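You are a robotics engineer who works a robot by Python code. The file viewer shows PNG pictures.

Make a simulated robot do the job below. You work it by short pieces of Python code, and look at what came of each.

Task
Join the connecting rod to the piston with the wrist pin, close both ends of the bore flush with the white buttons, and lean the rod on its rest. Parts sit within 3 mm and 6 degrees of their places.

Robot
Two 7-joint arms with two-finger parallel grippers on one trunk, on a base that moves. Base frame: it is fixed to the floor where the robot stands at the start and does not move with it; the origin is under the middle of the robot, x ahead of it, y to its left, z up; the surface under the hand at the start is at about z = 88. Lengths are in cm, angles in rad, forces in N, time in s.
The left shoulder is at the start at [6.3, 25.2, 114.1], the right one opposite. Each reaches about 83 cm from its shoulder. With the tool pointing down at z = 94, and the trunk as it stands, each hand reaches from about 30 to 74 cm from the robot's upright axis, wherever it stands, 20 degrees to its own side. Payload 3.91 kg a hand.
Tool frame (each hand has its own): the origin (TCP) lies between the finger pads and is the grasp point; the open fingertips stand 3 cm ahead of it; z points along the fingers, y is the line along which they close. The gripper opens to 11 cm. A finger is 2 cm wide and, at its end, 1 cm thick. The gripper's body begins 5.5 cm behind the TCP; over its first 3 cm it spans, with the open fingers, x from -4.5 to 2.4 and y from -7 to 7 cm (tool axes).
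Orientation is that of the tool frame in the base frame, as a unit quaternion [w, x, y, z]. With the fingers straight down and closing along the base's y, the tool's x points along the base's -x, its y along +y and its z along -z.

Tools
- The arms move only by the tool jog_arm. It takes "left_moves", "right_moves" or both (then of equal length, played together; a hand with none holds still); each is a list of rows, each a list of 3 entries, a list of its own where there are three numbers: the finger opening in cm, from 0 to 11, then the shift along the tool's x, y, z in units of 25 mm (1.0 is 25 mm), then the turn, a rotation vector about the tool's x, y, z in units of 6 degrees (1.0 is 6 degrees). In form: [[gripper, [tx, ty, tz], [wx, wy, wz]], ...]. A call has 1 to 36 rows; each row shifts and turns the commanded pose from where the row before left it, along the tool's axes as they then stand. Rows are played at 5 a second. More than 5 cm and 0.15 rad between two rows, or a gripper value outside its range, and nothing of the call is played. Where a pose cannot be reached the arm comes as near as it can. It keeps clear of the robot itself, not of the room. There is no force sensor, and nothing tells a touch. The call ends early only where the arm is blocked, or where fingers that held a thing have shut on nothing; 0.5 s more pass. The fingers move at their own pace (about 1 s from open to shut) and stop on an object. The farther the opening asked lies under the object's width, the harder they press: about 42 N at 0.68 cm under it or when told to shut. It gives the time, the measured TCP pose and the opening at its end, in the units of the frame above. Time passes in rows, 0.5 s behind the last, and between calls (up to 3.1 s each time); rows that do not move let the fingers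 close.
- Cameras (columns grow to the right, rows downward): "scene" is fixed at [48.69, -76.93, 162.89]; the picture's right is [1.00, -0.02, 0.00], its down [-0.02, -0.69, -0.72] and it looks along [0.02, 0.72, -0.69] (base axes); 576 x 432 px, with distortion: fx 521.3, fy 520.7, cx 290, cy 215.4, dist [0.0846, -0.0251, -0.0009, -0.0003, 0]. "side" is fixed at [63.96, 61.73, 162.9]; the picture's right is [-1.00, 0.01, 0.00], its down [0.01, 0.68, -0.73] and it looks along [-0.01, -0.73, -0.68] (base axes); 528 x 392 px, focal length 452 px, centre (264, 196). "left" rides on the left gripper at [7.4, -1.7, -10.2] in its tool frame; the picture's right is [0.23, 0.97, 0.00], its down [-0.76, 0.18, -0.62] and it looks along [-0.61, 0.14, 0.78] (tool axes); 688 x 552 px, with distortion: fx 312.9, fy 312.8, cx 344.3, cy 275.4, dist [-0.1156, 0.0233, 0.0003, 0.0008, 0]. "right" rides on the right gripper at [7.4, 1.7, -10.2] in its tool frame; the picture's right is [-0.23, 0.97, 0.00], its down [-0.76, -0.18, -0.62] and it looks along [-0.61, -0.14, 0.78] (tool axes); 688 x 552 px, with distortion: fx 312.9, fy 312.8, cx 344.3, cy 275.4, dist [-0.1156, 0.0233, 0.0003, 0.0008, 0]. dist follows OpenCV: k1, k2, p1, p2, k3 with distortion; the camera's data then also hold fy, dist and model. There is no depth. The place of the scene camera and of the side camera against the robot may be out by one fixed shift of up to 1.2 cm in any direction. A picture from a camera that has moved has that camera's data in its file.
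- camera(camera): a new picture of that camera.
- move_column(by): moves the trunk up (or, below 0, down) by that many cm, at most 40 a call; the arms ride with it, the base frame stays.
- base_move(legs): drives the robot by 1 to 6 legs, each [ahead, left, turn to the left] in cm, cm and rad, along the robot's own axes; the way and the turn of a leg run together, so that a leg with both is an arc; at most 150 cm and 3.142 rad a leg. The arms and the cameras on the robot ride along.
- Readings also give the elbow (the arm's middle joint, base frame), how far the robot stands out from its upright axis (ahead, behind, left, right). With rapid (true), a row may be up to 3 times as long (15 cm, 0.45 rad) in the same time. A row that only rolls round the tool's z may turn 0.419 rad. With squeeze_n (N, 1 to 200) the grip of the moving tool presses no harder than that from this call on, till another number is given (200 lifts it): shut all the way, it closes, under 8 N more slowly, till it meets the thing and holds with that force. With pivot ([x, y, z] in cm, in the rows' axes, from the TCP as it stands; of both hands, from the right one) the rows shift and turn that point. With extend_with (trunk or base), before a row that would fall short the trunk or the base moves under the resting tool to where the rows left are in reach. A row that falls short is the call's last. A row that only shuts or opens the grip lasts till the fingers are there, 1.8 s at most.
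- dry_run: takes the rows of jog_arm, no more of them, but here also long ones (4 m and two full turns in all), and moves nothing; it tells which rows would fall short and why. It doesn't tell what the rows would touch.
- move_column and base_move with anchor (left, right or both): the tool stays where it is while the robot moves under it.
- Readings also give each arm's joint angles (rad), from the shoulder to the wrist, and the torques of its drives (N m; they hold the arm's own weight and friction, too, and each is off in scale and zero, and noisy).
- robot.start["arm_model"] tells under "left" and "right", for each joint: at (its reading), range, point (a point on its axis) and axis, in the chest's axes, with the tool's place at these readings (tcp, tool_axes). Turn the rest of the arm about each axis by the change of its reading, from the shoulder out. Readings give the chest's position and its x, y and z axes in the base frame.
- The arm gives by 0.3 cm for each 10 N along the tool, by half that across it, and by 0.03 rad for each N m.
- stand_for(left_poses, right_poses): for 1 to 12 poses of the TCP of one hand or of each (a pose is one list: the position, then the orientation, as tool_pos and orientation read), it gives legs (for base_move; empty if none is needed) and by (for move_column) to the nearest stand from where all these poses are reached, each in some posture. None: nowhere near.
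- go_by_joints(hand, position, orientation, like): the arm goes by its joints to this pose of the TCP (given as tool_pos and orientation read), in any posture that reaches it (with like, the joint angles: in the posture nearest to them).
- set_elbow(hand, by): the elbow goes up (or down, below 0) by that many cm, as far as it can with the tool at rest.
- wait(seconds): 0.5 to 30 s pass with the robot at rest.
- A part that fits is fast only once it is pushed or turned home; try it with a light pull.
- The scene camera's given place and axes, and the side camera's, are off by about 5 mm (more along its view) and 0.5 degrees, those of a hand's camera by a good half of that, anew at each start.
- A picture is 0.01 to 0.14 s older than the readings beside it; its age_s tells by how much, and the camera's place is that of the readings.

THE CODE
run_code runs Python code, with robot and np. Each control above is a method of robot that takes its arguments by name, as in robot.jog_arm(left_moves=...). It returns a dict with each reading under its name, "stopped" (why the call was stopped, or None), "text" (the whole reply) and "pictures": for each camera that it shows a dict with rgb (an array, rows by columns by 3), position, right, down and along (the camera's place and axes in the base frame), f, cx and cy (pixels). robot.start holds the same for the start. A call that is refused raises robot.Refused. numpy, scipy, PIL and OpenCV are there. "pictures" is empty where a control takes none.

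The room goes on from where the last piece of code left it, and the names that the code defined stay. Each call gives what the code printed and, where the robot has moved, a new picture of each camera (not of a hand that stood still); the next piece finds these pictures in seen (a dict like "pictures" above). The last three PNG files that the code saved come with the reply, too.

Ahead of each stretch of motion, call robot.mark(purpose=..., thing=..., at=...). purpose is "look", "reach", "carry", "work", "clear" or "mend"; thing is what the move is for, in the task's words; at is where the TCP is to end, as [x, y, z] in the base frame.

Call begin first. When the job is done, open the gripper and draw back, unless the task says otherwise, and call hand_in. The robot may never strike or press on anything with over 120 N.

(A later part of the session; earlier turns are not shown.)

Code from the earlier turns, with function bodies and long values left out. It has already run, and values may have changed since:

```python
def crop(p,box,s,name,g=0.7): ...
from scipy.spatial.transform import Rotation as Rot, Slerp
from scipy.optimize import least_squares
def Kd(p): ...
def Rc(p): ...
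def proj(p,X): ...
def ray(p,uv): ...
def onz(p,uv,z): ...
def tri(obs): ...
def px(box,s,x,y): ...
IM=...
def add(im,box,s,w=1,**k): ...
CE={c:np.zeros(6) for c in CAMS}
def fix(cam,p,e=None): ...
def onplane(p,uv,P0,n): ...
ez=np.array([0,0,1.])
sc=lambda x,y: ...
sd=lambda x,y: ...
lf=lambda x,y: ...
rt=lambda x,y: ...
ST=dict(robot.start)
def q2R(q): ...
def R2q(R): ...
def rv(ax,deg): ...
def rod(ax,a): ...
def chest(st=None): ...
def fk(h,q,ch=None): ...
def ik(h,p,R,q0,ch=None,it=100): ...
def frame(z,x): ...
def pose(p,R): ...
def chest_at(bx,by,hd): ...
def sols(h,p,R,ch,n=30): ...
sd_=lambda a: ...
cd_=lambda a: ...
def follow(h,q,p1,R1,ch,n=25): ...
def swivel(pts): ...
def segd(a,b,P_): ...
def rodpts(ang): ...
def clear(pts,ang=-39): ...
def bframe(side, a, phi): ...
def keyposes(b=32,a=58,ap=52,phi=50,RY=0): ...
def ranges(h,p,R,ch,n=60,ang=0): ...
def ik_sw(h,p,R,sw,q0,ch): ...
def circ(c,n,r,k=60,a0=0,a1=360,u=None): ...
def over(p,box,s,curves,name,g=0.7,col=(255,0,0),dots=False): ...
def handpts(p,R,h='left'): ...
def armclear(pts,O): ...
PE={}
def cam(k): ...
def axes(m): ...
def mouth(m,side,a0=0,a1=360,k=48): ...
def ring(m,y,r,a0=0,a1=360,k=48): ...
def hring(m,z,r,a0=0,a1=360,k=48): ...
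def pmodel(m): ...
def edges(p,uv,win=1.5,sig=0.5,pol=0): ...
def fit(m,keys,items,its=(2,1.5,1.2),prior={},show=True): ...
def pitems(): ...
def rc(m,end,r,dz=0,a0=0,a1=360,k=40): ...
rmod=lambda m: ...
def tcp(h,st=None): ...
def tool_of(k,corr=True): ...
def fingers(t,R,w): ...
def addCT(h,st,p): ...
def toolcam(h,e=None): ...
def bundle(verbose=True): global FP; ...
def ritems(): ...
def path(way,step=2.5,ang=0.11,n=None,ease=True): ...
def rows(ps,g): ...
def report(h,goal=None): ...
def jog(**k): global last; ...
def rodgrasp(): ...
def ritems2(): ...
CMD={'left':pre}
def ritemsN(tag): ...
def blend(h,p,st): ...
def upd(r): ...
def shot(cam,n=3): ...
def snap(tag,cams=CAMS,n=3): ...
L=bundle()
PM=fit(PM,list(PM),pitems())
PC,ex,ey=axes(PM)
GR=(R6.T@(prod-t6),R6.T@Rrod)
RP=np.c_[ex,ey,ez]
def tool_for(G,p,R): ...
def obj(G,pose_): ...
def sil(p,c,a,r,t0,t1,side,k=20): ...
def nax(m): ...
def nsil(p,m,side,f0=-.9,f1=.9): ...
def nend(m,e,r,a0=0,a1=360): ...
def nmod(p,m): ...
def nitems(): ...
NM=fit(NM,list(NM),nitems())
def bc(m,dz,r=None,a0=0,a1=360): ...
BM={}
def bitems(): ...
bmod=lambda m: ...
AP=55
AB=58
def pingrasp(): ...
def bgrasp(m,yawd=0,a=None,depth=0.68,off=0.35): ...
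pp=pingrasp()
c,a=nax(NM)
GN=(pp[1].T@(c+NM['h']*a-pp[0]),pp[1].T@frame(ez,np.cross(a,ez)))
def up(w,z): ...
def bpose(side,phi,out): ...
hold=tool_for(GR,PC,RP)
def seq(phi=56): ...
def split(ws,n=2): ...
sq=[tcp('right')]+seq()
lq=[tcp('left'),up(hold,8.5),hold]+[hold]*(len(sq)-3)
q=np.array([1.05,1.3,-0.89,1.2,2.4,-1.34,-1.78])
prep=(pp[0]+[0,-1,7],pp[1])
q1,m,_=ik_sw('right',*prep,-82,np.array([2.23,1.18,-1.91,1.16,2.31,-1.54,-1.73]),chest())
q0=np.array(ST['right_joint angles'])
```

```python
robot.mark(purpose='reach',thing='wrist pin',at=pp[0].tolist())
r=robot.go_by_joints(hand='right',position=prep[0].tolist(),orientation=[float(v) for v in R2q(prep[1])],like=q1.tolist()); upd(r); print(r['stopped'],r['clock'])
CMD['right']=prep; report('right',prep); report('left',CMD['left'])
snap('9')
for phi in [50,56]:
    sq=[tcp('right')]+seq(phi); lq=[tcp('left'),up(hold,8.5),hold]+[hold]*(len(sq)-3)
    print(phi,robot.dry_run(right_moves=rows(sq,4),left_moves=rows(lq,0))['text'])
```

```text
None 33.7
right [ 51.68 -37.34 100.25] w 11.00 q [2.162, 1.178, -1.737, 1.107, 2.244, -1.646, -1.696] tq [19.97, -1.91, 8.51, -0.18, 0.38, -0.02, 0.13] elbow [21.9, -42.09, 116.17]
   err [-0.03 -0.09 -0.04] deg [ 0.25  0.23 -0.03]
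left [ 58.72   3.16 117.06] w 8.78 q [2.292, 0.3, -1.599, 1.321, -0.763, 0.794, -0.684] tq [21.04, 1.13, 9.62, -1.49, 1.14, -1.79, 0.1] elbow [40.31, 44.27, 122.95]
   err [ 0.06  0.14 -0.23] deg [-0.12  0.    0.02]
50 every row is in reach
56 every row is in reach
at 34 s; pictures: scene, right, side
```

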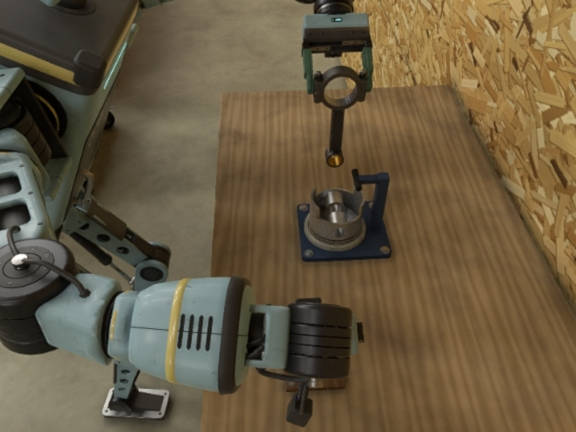

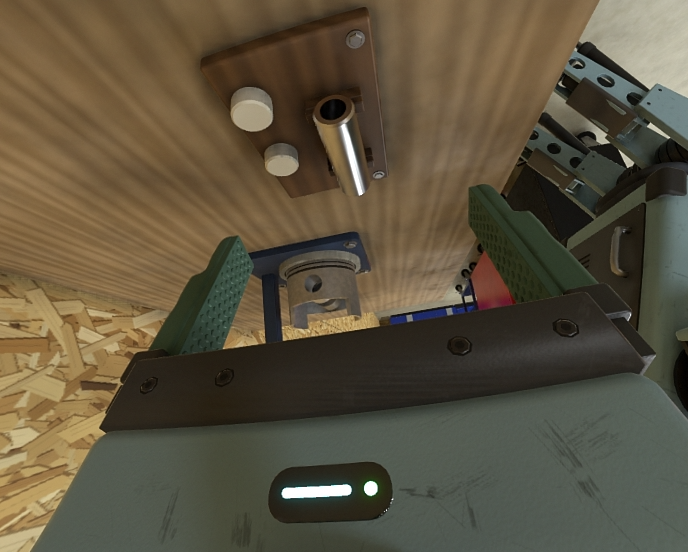

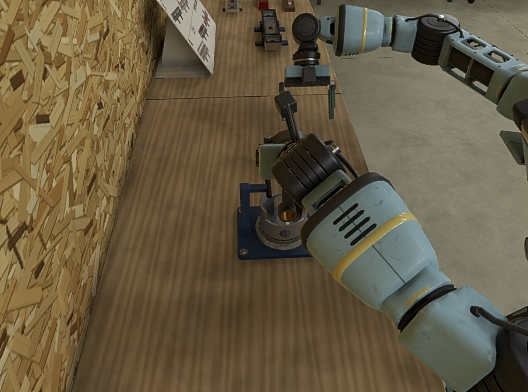

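```python
p=cam('right9'); pts=[L[k][None] for k in L]
over(p,(190,0,410,210),5,nmod(p,NM)+bmod(BM['U1'])+bmod(BM['U2'])+pts,'a.png',dots=True)
over(p,(240,222,385,345),8,[mouth(PM,-1)]+pts,'b.png',dots=True)
crop(p,(295,75,395,205),9,'c.png',g=.55)
```

```text
at 34 s; pictures: a.png, b.png, c.png
```

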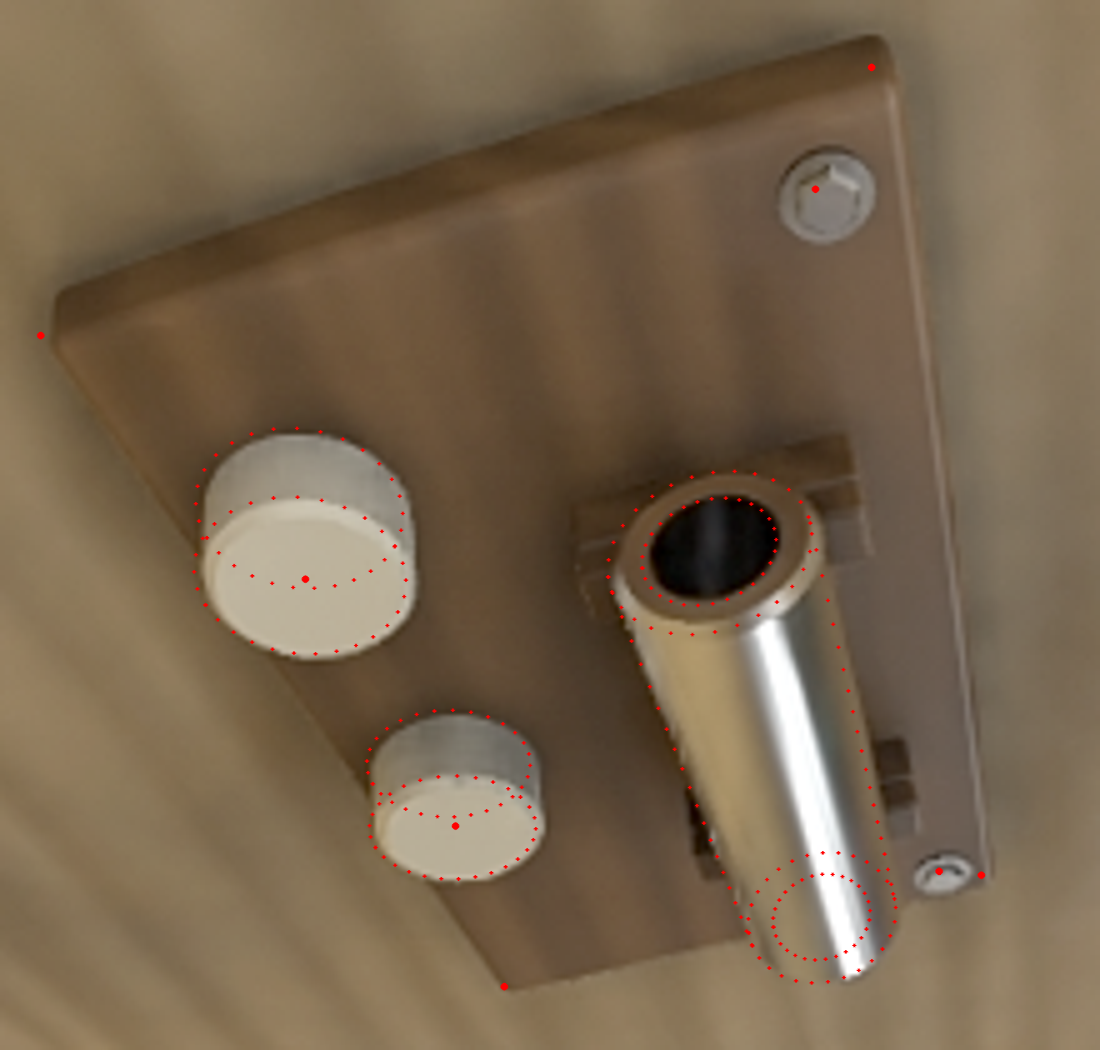

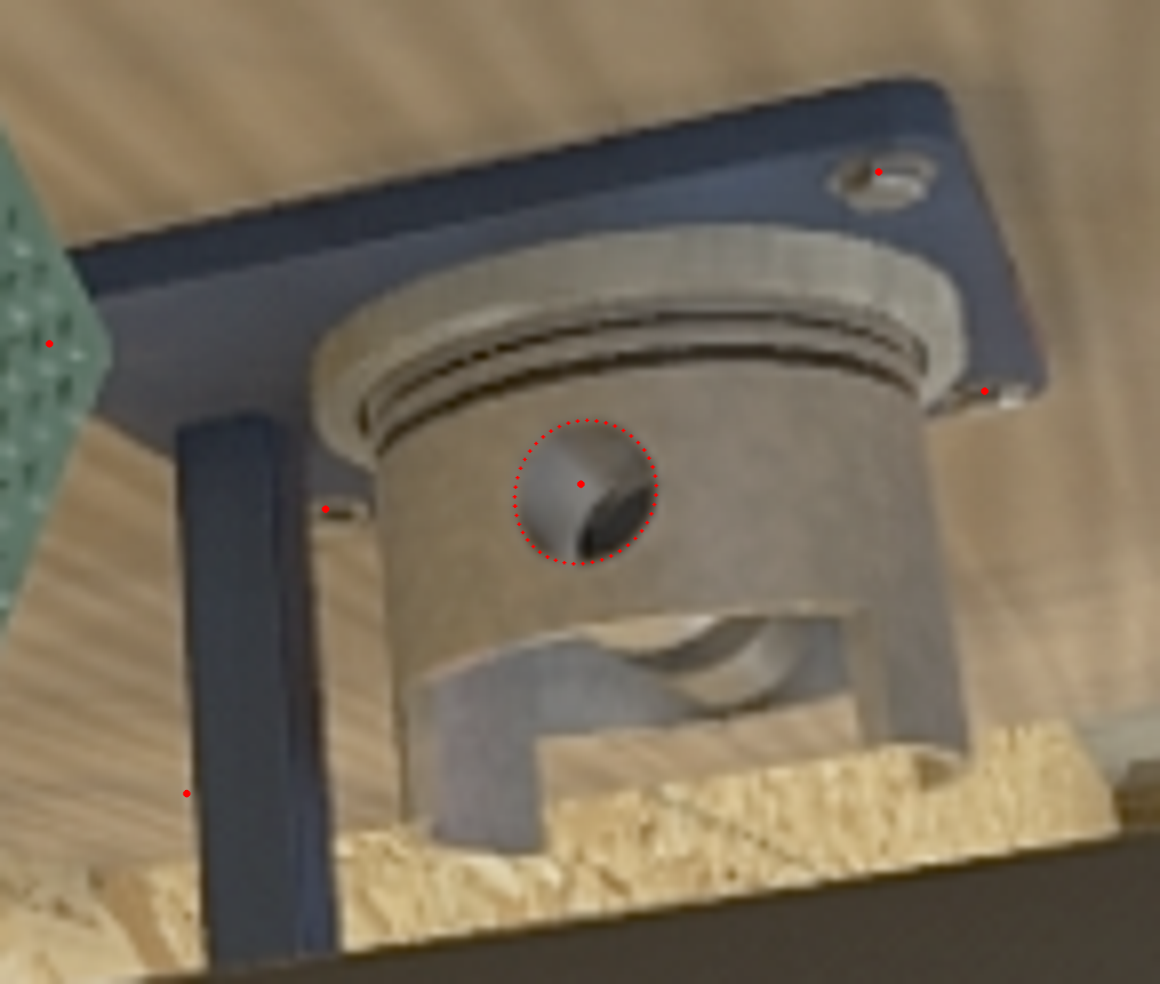

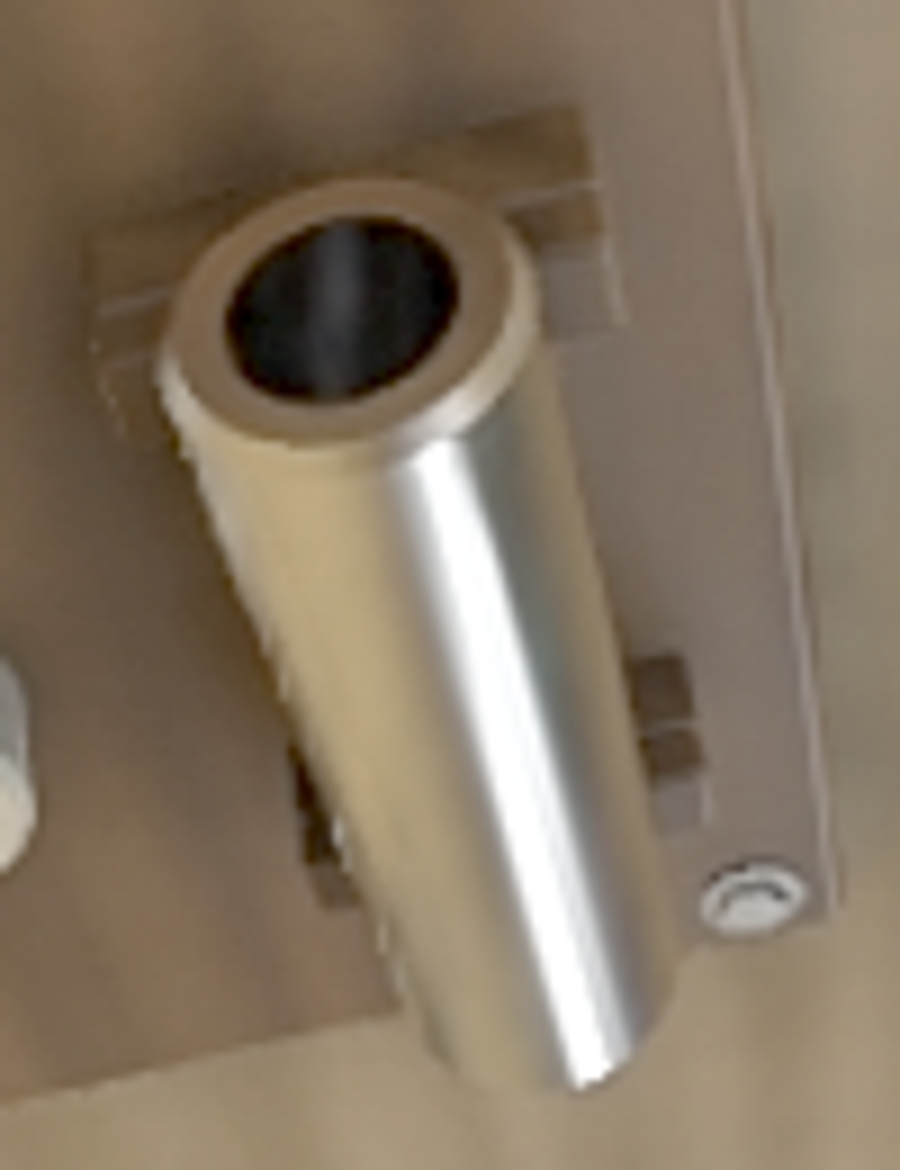

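```python
add('right9',(190,0),5,w=.7,G=(827,196),H=(943,875),T1=(893,85),T4=(50,345),T3=(508,990),T2=(991,880),U1=(311,589),U2=(460,833))
add('right9',(240,222),8,A=(881,179),MN=(586,492))
L=bundle()
_pit=pitems
def pitems():
    r9=cam('right9'); return _pit()+[(r9,lambda m:mouth(m,-1)),(r9,lambda m:sil(r9,np.array([m['x'],m['y'],0]),ez,m['R'],92,96,1)),(r9,lambda m:sil(r9,np.array([m['x'],m['y'],0]),ez,m['R'],92.5,96,-1))]
PM=fit(PM,list(PM),pitems()); PC,ex,ey=axes(PM); RP=np.c_[ex,ey,ez]
_nit=nitems
def nitems():
    p=cam('right9'); return _nit()+[(p,lambda m:nsil(p,m,1)),(p,lambda m:nsil(p,m,-1)),(p,lambda m:nend(m,-1,m['ri']))]
NM=fit(NM,list(NM),nitems())
print('cradle',tri([(cam('right9'),px((295,75),9,607,237)),(cam('right1'),px((370,75),9,200,243))]),tri([(cam('right9'),px((295,75),9,625,322)),(cam('right1'),px((370,75),9,280,232))]))
# hanging rod
def hframe(m): return np.array([m['x'],m['y'],m['z']]),RP@Rot.from_rotvec(np.radians([m['a'],m['b'],m['c']])).as_matrix()
def hc(m,end,face,r,a0=0,a1=360,k=30):
    o,R=hframe(m); t=np.radians(np.linspace(a0,a1,k)); return o+np.c_[r*np.cos(t),np.full(k,face*1.1),end*m['Lr']+r*np.sin(t)]@R.T
def hmod(m): return [hc(m,e,f,r) for e,r in [(0,1.7),(0,1.14),(1,3.57),(1,2.8)] for f in [-1,1]]
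def hinit(k):
    o,R=obj(GR,tool_of(k)); w=np.degrees(Rot.from_matrix(RP.T@R).as_rotvec()); return dict(x=o[0],y=o[1],z=o[2],a=w[0],b=w[1],c=w[2],Lr=14.5)
HM=hinit('left9'); print(HM)
over(cam('scene9'),(305,55,375,175),9,hmod(HM),'a.png',dots=True);over(cam('side9'),(262,190,312,245),14,hmod(HM),'b.png',dots=True);over(cam('left9'),(225,140,470,335),5,hmod(HM)+pmodel(PM),'c.png',dots=True)
```

```text
scene [ 0.05   1.278 -0.213] [-0.389 -0.04  -0.342]
side [0.305 0.178 0.525] [-0.017 -0.15   0.006]
left [0.077 0.162 0.113] [ 0.077 -0.014  0.164]
right [-0.372 -0.034 -0.117] [-0.091 -0.204 -0.16 ]
FP [0.976 5.64  3.008] {}
rms 0.188 fing 0.22 []
A [ 53.58 -12.68  89.2 ]; B [53.03 -0.29 89.23]; C [67.41  0.31 89.16]; D [ 67.89 -12.08  89.3 ]; E [ 62.3   -8.63 101.54]; F [ 62.06  -3.5  101.51]; G [ 49.88 -38.79  89.2 ]; H [ 49.31 -26.61  89.21]; MN [ 59.2  -11.18  93.06]; RB [79.96  7.34 90.51]; RS [79.69 21.79 90.66]; T1 [ 49.14 -39.62  88.94]; T2 [ 48.53 -25.77  88.91]; T3 [ 57.26 -25.4   88.99]; T4 [ 57.87 -39.28  89.06]; U1 [ 56.2  -36.47  90.3 ]; U2 [ 56.08 -31.65  90.29]
{'x': 58.988, 'y': -6.219, 'z': 93.101, 'yaw': 2.514, 'R': 5.062, 'rb': 1.192, 'g': 1.255, 'ro': 1.918, 'top': 97.587, 'low': 95.335, 'wall': 0.456}
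 res ['0.07/0.14', '0.05/0.14', '-0.19/0.11', '-0.24/0.06', '-0.34/0.05', '-0.05/0.29', '0.04/0.22', '-0.03/0.24', '-0.11/0.19', '-0.03/0.18', '0.23/0.17', '0.16/0.46', '0.03/0.18', '-0.27/0.10', '0.16/0.14', '-0.06/0.27', '0.08/0.22', '0.07/0.18', '-0.42/0.20']
{'x': 51.502, 'y': -32.63, 'z': 91.029, 'yaw': 2.44, 'r': 1.155, 'ri': 0.721, 'h': 3.768}
 res ['0.46/0.31', '0.06/0.12', '-0.26/0.27', '-0.33/0.38', '-0.44/0.36', '-0.39/0.23', '-0.05/0.32', '-0.12/0.50', '-0.07/0.37', '-0.44/0.44', '-0.05/0.59', '-0.09/0.57', '0.02/0.31', '0.29/0.25', '-0.09/0.29']
cradle (array([ 49.949, -35.856,  90.307]), [array([ 0.6, -0.4]), array([0.2, 0.4])]) (array([ 49.961, -35.031,  90.244]), [array([-0.4,  0.3]), array([-0.1, -0.3])])
{'x': np.float64(58.74114405399575), 'y': np.float64(0.8884554015838799), 'z': np.float64(101.3507428976063), 'a': np.float64(-0.060185450408642566), 'b': np.float64(-0.08653590649108307), 'c': np.float64(0.03286980129769466), 'Lr': 14.5}
at 34 s; pictures: a.png, b.png, c.png
```

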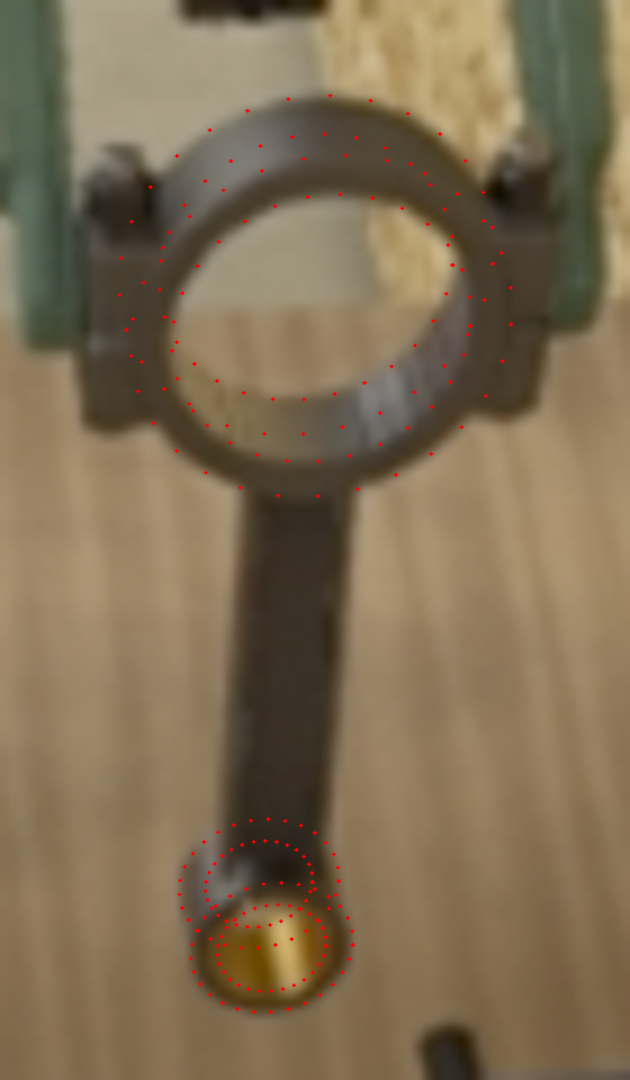

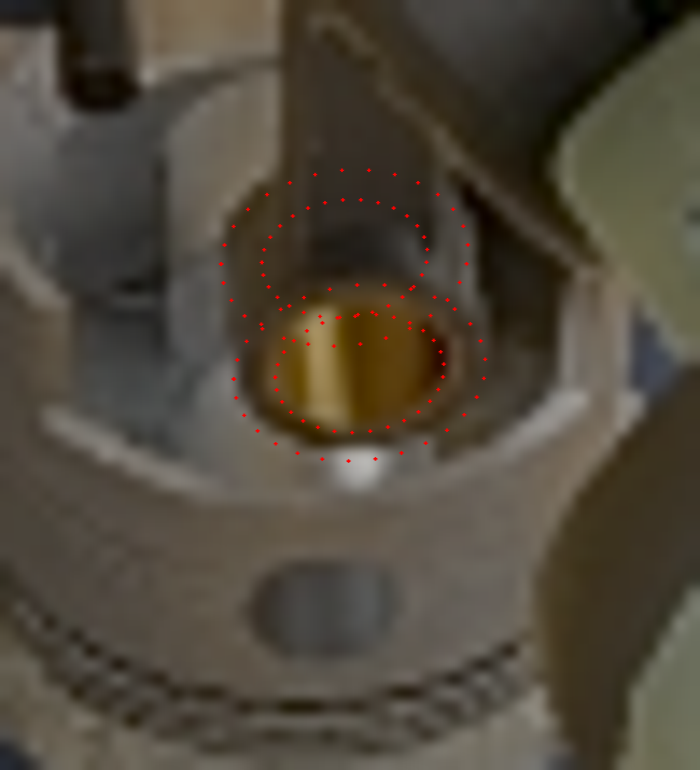

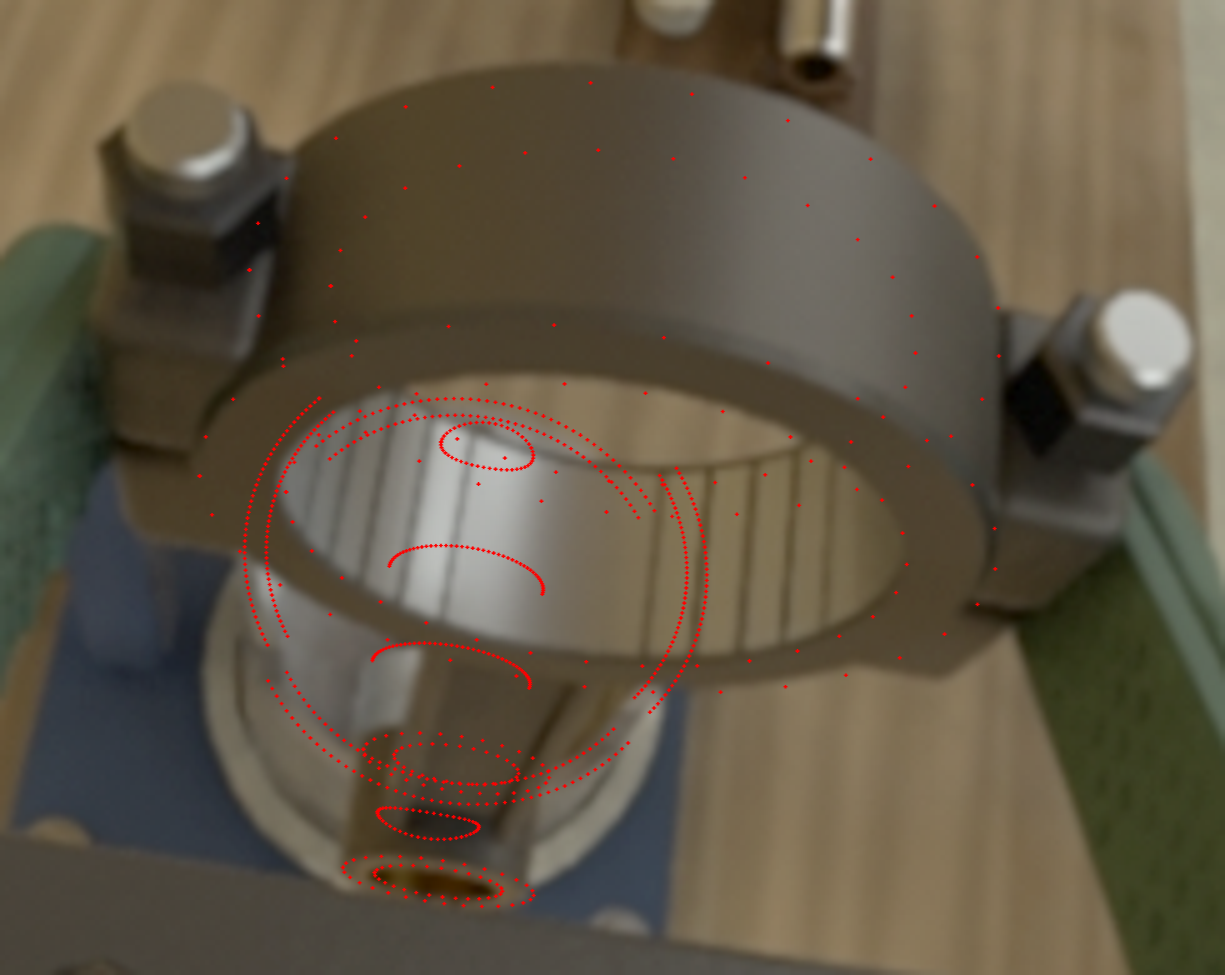

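```python
HM.update(Rb=3.57,rb=2.79,Rs=1.65,rs=1.17); HM['z']+=.12; HM['y']-=.08
def hitems(tag,side=True):
    l,s=cam('left'+tag),cam('scene'+tag)
    it=[(l,lambda m:hc(m,1,-1,m['Rb'],45,140)),(l,lambda m:hc(m,1,1,m['rb'],60,140)),(l,lambda m:hc(m,1,1,m['Rb'],215,250)),(l,lambda m:hc(m,0,1,m['rs'])),(l,lambda m:hc(m,0,1,m['Rs'],190,350)),
     (s,lambda m:hc(m,1,1,m['Rb'],55,125)),(s,lambda m:hc(m,1,-1,m['rb'],30,170)),(s,lambda m:hc(m,1,-1,m['Rb'],210,245,10)),(s,lambda m:hc(m,1,-1,m['Rb'],295,330,10))]
    if side: it+=[(s,lambda m:hc(m,0,-1,m['Rs'],180,370)),(cam('side'+tag),lambda m:hc(m,0,1,m['Rs'],240,340))]
    return it
HM=fit(HM,['x','y','z','a','b','c','Lr'],hitems('9'),its=(3,2,1.2))
HM=fit(HM,['x','y','z','a','b','c','Lr','Rb','rb','Rs'],hitems('9'),its=(2,1.2))
o,R=hframe(HM); t9,R9=tool_of('left9'); GR0=GR; GR=(R9.T@(o-t9),R9.T@R); print(GR[0],GR0[0])
def hmod(m): return [hc(m,e,f,m[r]) for e,r in [(0,'Rs'),(0,'rs'),(1,'Rb'),(1,'rb')] for f in [-1,1]]
over(cam('left9'),(225,140,470,335),5,hmod(HM),'c.png',dots=True)
```

```text
{'x': 58.691, 'y': 0.805, 'z': 101.391, 'a': -0.144, 'b': 0.24, 'c': -0.178, 'Lr': 14.476}
 res ['0.10/0.32', '-0.06/0.12', '-0.07/0.17', '0.25/0.49', '0.03/0.42', '0.03/0.13', '0.00/0.16', '-0.01/0.20', '0.35/0.13', '-0.08/0.15', '-0.08/0.11']
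{'x': 58.701, 'y': 0.803, 'z': 101.407, 'a': -0.113, 'b': 0.051, 'c': -0.483, 'Lr': 14.496, 'Rb': 3.56, 'rb': 2.735, 'Rs': 1.658}
 res ['0.10/0.22', '-0.04/0.13', '0.01/0.24', '0.29/0.54', '0.01/0.51', '0.13/0.08', '-0.16/0.18', '-0.07/0.18', '0.11/0.07', '-0.06/0.15', '-0.07/0.09']
[-12.166   0.086  10.083] [-12.258   0.043  10.041]
at 34 s; pictures: c.png
```

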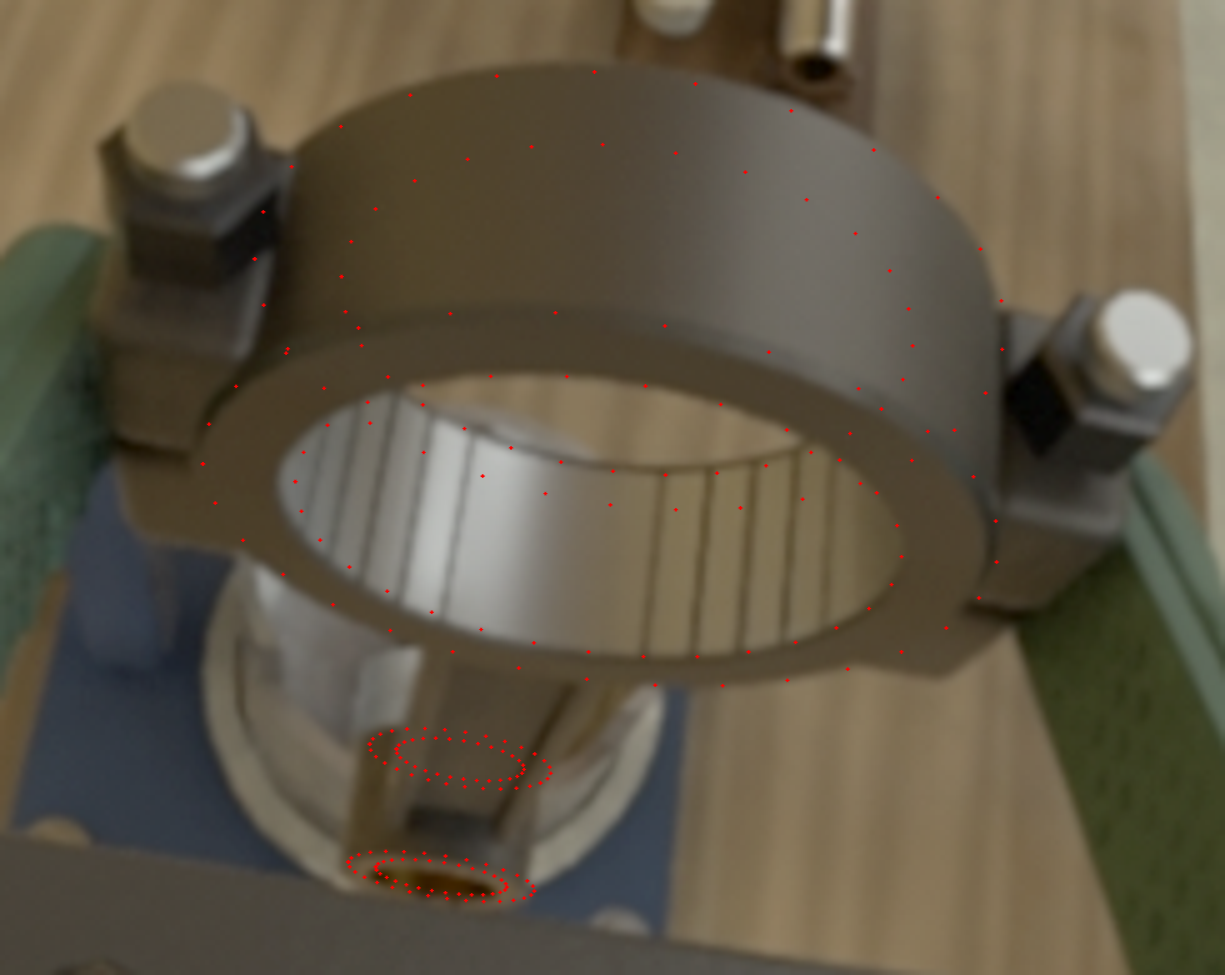

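```python
def hitems(tag,side=True):
    l,s=cam('left'+tag),cam('scene'+tag)
    it=[(l,lambda m:hc(m,1,-1,m['Rb'],45,140)),(l,lambda m:hc(m,1,1,m['rb'],-20,200,60)),(l,lambda m:hc(m,1,-1,m['rb'],235,290)),(l,lambda m:hc(m,1,1,m['Rb'],215,250)),(l,lambda m:hc(m,1,1,m['Rb'],295,335)),(l,lambda m:hc(m,0,1,m['rs'])),(l,lambda m:hc(m,0,1,m['Rs'],160,230,10)),(l,lambda m:hc(m,0,1,m['Rs'],320,370,10)),
     (s,lambda m:hc(m,1,1,m['Rb'],55,125)),(s,lambda m:hc(m,1,-1,m['rb'],30,170)),(s,lambda m:hc(m,1,-1,m['Rb'],210,245,10)),(s,lambda m:hc(m,1,-1,m['Rb'],295,330,10))]
    if side: it+=[(s,lambda m:hc(m,0,-1,m['Rs'],180,370)),(cam('side'+tag),lambda m:hc(m,0,1,m['Rs'],240,340))]
    return it
HM.update(c=0,b=.3,rb=2.78)
HM=fit(HM,['x','y','z','a','b','c','Lr','Rb','rb','Rs'],hitems('9'),its=(3,2,1.2),prior={'c':(0,.15)})
o,R=hframe(HM); GR=(R9.T@(o-t9),R9.T@R); print(GR[0])
goal=tool_for(GR,PC+4.0*ez,RP); via=tool_for(GR,PC+6.0*ez+1.2*ey-.2*ex,RP)
ps=path([(t9,R9),via,goal],step=1.5)
robot.mark(purpose='carry',thing='connecting rod',at=tool_for(GR,PC,RP)[0].tolist())
jog(left_moves=rows(ps,0)); CMD['left']=goal; report('left',goal)
snap('10')
h0=hinit('left10'); HM10=dict(HM); HM10.update({k:h0[k] for k in 'xyzabc'}); print(h0)
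over(cam('scene10'),(300,160,380,250),11,hmod(HM10)+pmodel(PM),'a.png',dots=True);over(cam('right10'),(270,250,375,345),10,hmod(HM10)+[mouth(PM,-1)],'b.png',dots=True);over(cam('left10'),(250,240,385,335),9,hmod(HM10)+[(c,(0,255,0)) for c in pmodel(PM)],'c.png',dots=True)
```

```text
{'x': 58.76, 'y': 0.884, 'z': 101.447, 'a': 0.173, 'b': 0.017, 'c': -0.069, 'Lr': 14.471, 'Rb': 3.607, 'rb': 2.736, 'Rs': 1.685}
 res ['0.31/0.38', '-0.04/0.41', '0.00/0.12', '-0.07/0.13', '0.01/0.21', '0.06/0.45', '0.05/0.50', '0.44/0.51', '0.48/0.18', '-0.17/0.22', '-0.08/0.20', '0.38/0.14', '-0.16/0.26', '-0.39/0.10']
[-12.172   0.023   9.995]
t 35.6 stopped: None chest [6.27, 13.16, 115.39]
left [ 58.92  -3.91 112.81] w 8.78 q [2.218, 0.113, -1.62, 1.182, -0.81, 0.721, -0.689] tq [21.14, 1.5, 9.43, -1.24, 1.12, -1.76, 0.08] elbow [41.12, 38.18, 120.56]
   err [0.04 0.03 0.13] deg [0.15 0.02 0.02]
{'x': np.float64(58.95166412461805), 'y': np.float64(-6.115286039825827), 'z': np.float64(97.15096114487666), 'a': np.float64(0.25133565110997136), 'b': np.float64(0.016989253174918555), 'c': np.float64(-0.10980934169403846), 'Lr': 14.5}
at 36 s; pictures: scene, left, side, a.png, b.png, c.png
```

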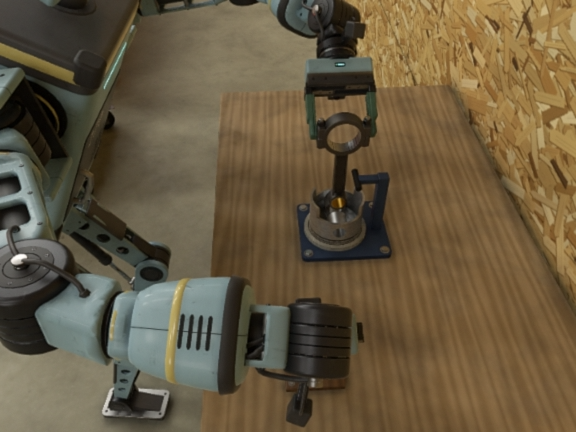

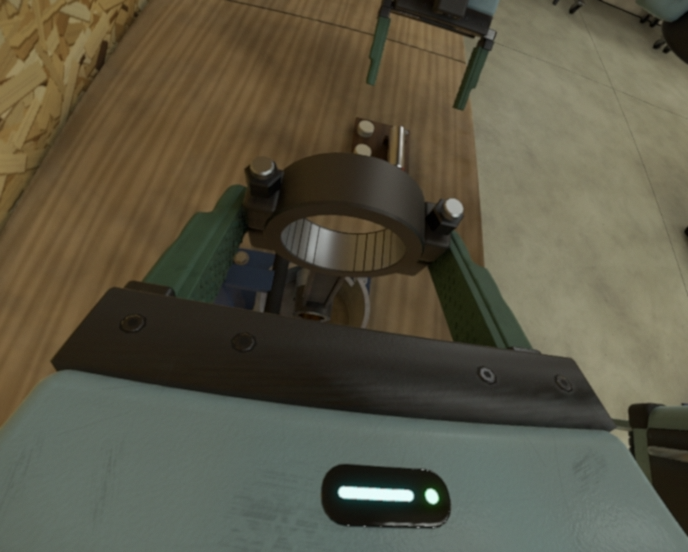

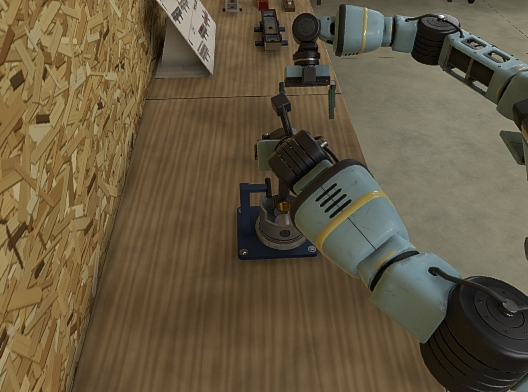

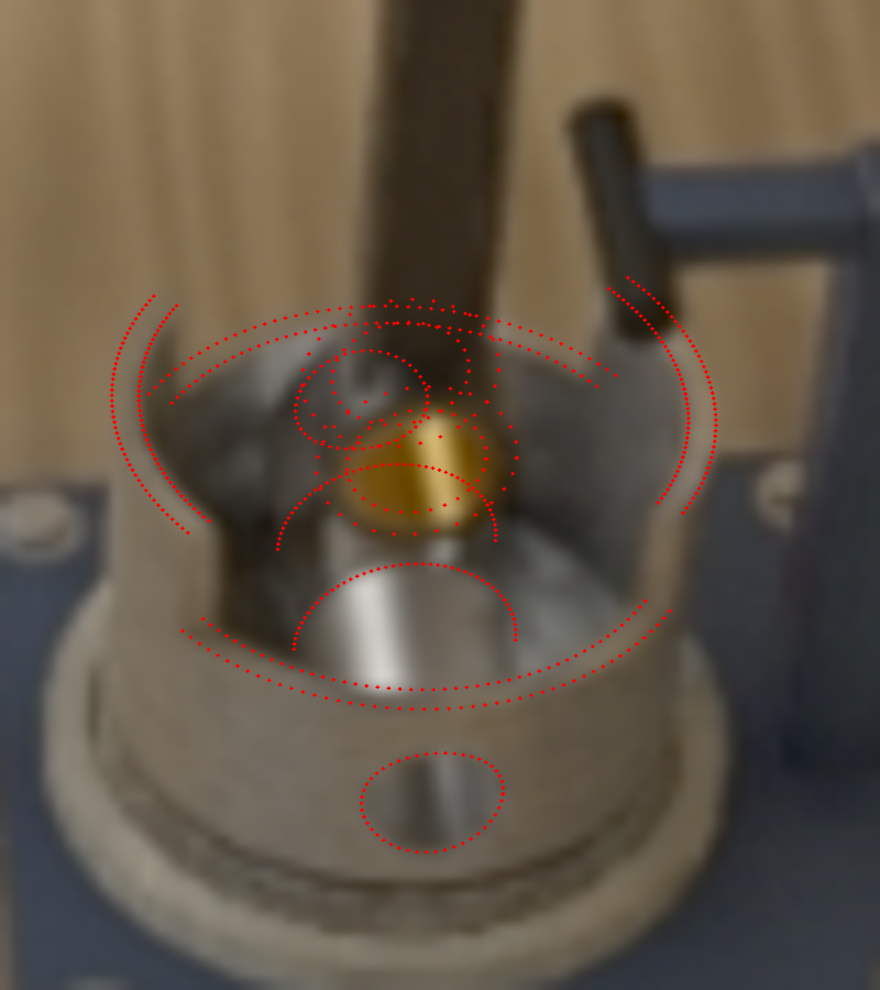

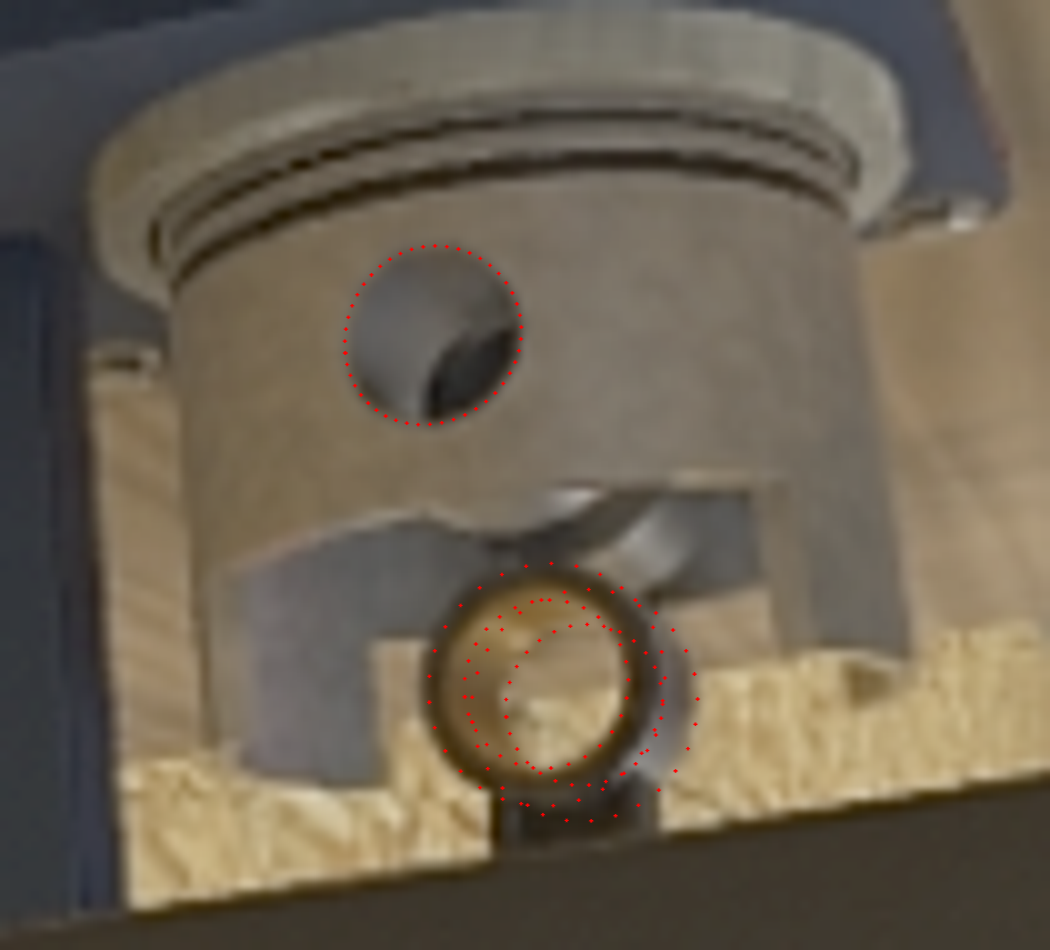

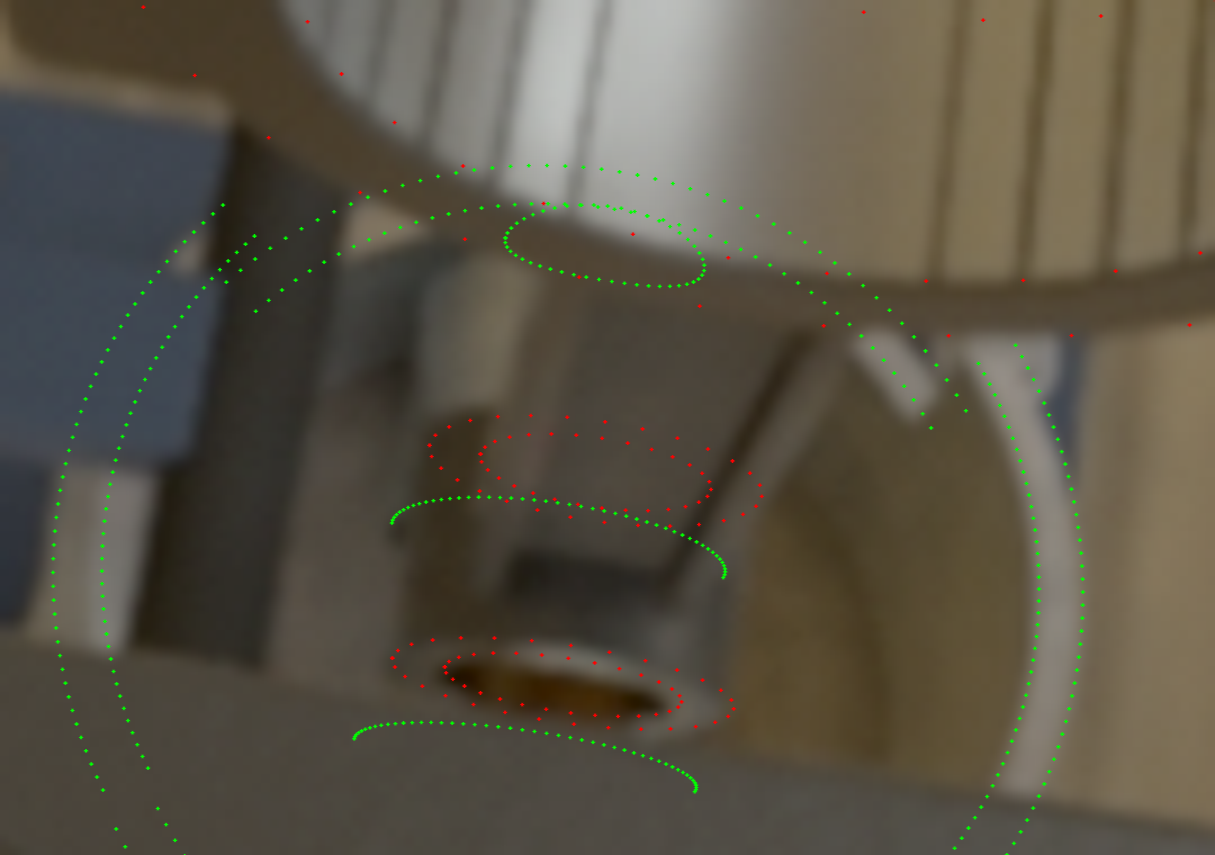

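```python
def register(k,curves,pts=(),its=(2.5,1.5,1.2),sp=.08,sa=.0015,show=True):
    h,p0=IM[k]; e=np.zeros(6)
    for win in its:
        p=fix(h,p0,CE[h]+e); cs=[c(p) if callable(c) else c for c in curves]
        E=[edges(p,proj(p,c),win) for c in cs]
        def res(v,sep=False):
            q=fix(h,p0,CE[h]+v); r=[((proj(q,c)-e_)*n).sum(1)*w*np.sqrt(6/len(c)) for c,(e_,n,w) in zip(cs,E)]+[proj(q,X)[0]-uv for X,uv in pts]
            if sep: return r
            return np.concatenate(r+[v/np.array([sp]*3+[sa]*3)*.3])
        e=least_squares(res,e,loss='soft_l1',f_scale=.3,x_scale=[1,1,1,.03,.03,.03]).x
    PE[k]=e
    if show: print(k,'shift',(Rc(p0)@e[:3]).round(3),'deg',np.degrees(Rc(p0)@e[3:]).round(2),['%.2f/%.2f'%(r.mean()*np.sqrt(len(r)/6),r.std()*np.sqrt(len(r)/6)) for r in res(e,True)])
def wallsil(s,z0=92.3,z1=96): return lambda p:sil(p,np.array([PM['x'],PM['y'],0]),ez,PM['R'],z0,z1,s)
register('right10',[mouth(PM,-1),wallsil(1),wallsil(-1)])
register('left10',[hring(PM,PM['top'],PM['R'],160,210),hring(PM,PM['top'],PM['R']-PM['wall'],160,210),circ(L['D'],ez,.8),bc(dict(BM['U1'],x=L['U1'][0],y=L['U1'][1],z=L['U1'][2]),0,None,190,350)])
r10,s10,d10,l10=[cam(c+'10') for c in ['right','scene','side','left']]
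HM10['rc']=1.42
its_={'r':[(r10,lambda m:hc(m,0,-1,m['Rs'],-100,40)),(r10,lambda m:hc(m,0,-1,m['rc']))],'s':[(s10,lambda m:hc(m,0,-1,m['rc']))],'d':[(d10,lambda m:hc(m,0,1,m['rc'],-150,90))],
      'l':[(l10,lambda m:hc(m,0,1,m['rs'])),(l10,lambda m:hc(m,0,1,m['Rs'],60,130)),(l10,lambda m:hc(m,0,-1,m['Rs'],10,50,10))]}
print(PC)
for ks in ['rs','sd','rd','rl','rsdl']:
    m=fit(HM10,['x','y','z','rc'],sum([its_[k] for k in ks],[]),its=(1.5,1),show=ks=='rsdl'); print(ks,RP.T@(hframe(m)[0]-PC))
over(d10,(262,185,312,245),14,[hc(m,0,1,m['rc']),mouth(PM,1)],'a.png',dots=True);over(l10,(250,240,385,335),9,hmod(m)[:4]+[(c,(0,255,0)) for c in pmodel(PM)],'c.png',dots=True)
```

```text
right10 shift [-0.032 -0.178  0.05 ] deg [-0.   -0.    0.01] ['0.06/0.13', '0.10/0.19', '-0.13/0.17']
left10 shift [ 0.011 -0.039 -0.007] deg [-0.2   0.03 -0.11] ['-0.03/0.25', '-0.02/0.07', '-0.26/0.36', '0.04/0.08']
[58.988 -6.219 93.101]
rs [ 0.015 -0.18   4.056]
sd [-0.003 -0.051  3.937]
rd [0.08  0.046 4.015]
rl [0.069 0.024 4.016]
{'x': 59.045, 'y': -6.207, 'z': 97.095, 'rc': 1.279}
 res ['0.05/0.17', '0.01/0.27', '-0.11/0.38', '-0.04/0.33', '-0.41/0.46', '0.11/0.17', '-0.04/0.28']
rsdl [0.058 0.009 3.994]
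at 36 s; pictures: a.png, c.png
```

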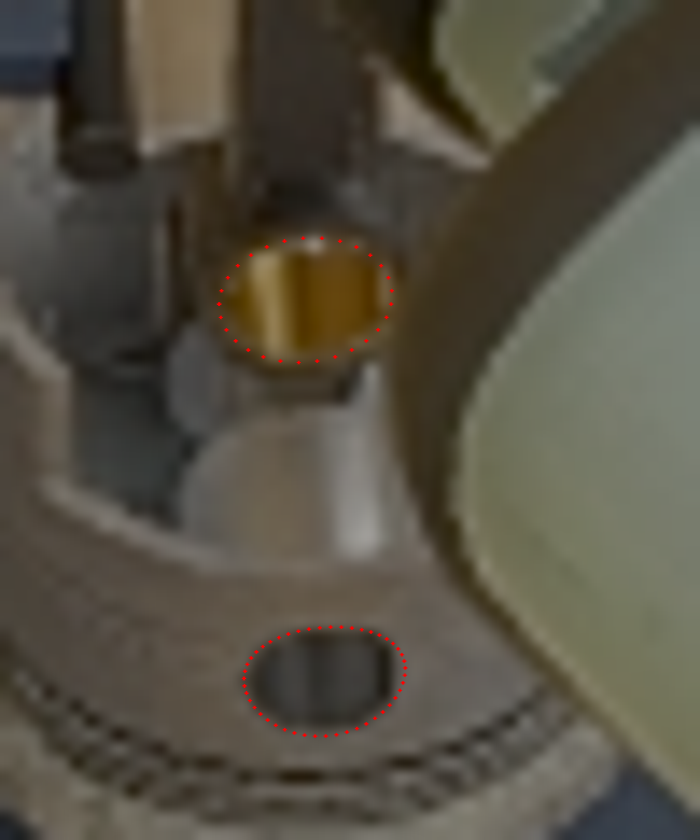

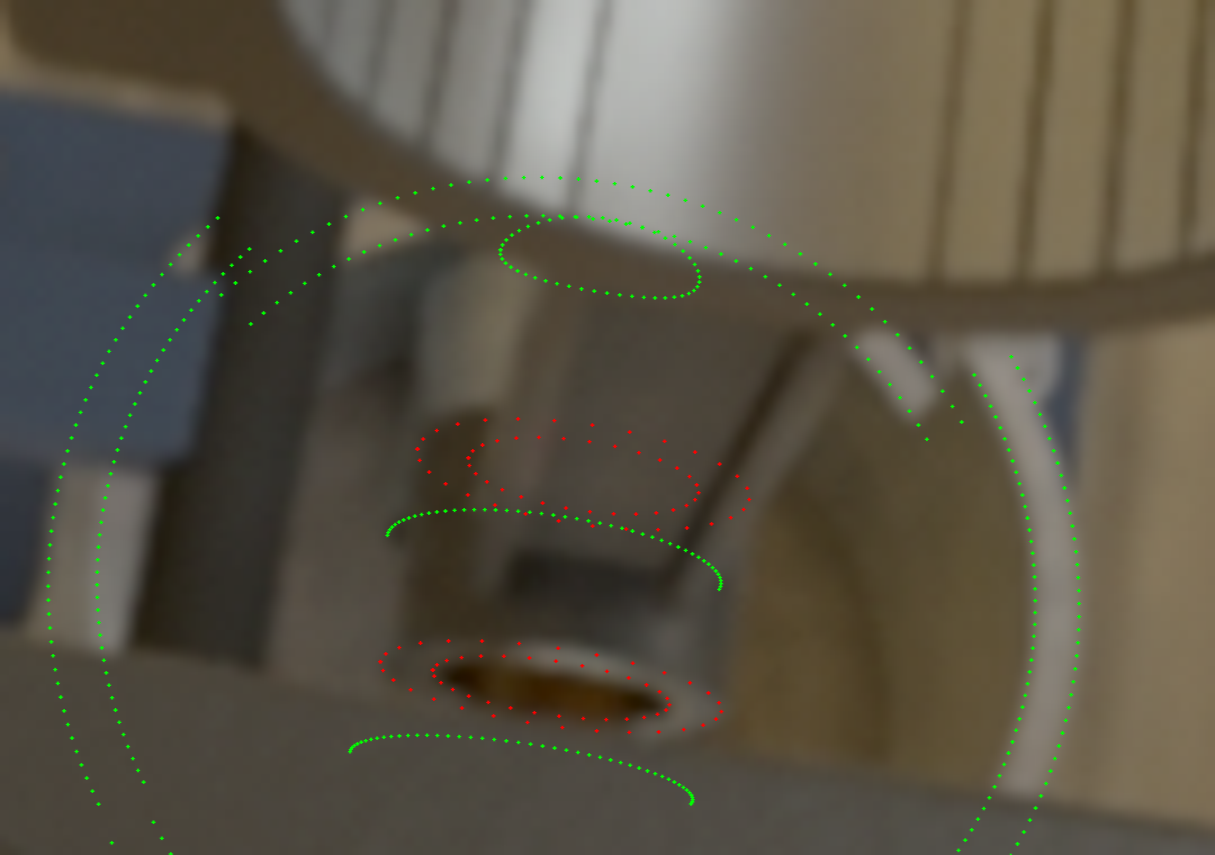

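```python
def pingrasp():
    c,a=nax(NM); R=frame(a*cd_(AP)-ez*sd_(AP),-a)
    corner=c-(NM['h']-0.35)*a-0.66*ez
    return corner-R@[1,0,3],R
pp=pingrasp(); cur=tool_of('right9')
pr=path([cur,up(pp,2.5),pp],n=10)
lg=(CMD['left'][0]-4.0*ez-0.04*ex+0.02*ey,CMD['left'][1]); pl=path([CMD['left'],lg],n=10)
robot.mark(purpose='carry',thing='connecting rod',at=lg[0].tolist())
jog(left_moves=rows(pl,0),right_moves=rows(pr,3.8)); CMD.update(left=lg,right=pp); report('left',lg); report('right',pp)
snap('11')
h0=hinit('left11'); HM11=dict(HM10); HM11.update({k:h0[k] for k in 'xyzabc'}); print(RP.T@(hframe(HM11)[0]-PC))
over(cam('scene11'),(300,160,380,250),11,[],'a.png',dots=True);p=cam('right11');over(p,(240,160,440,345),6,nmod(p,NM)+[mouth(PM,-1)],'b.png',dots=True);over(cam('left11'),(250,240,385,335),9,[(c,(0,255,0)) for c in pmodel(PM)],'c.png',dots=True)
```

```text
t 38.1 stopped: None chest [6.38, 13.1, 115.17]
left [ 58.8   -3.84 108.7 ] w 8.78 q [2.157, 0.124, -1.641, 1.216, -0.841, 0.665, -0.71] tq [21.33, 0.4, 9.47, -0.66, 0.92, -1.81, 0.13] elbow [41.77, 38.32, 118.09]
   err [-0.04  0.08  0.02] deg [ 0.22  0.09 -0.02]
right [ 51.77 -36.99  93.47] w 3.75 q [2.068, 1.173, -1.813, 1.115, 2.279, -1.501, -1.787] tq [19.82, -0.16, 8.3, -0.62, 0.38, -0.19, 0.08] elbow [22.27, -41.96, 114.1]
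   err [ 0.08 -0.04  0.07] deg [-0.18 -0.17 -0.03]
[-0.083  0.033  0.014]
at 38 s; pictures: scene, right, left, side, a.png, b.png, c.png
```

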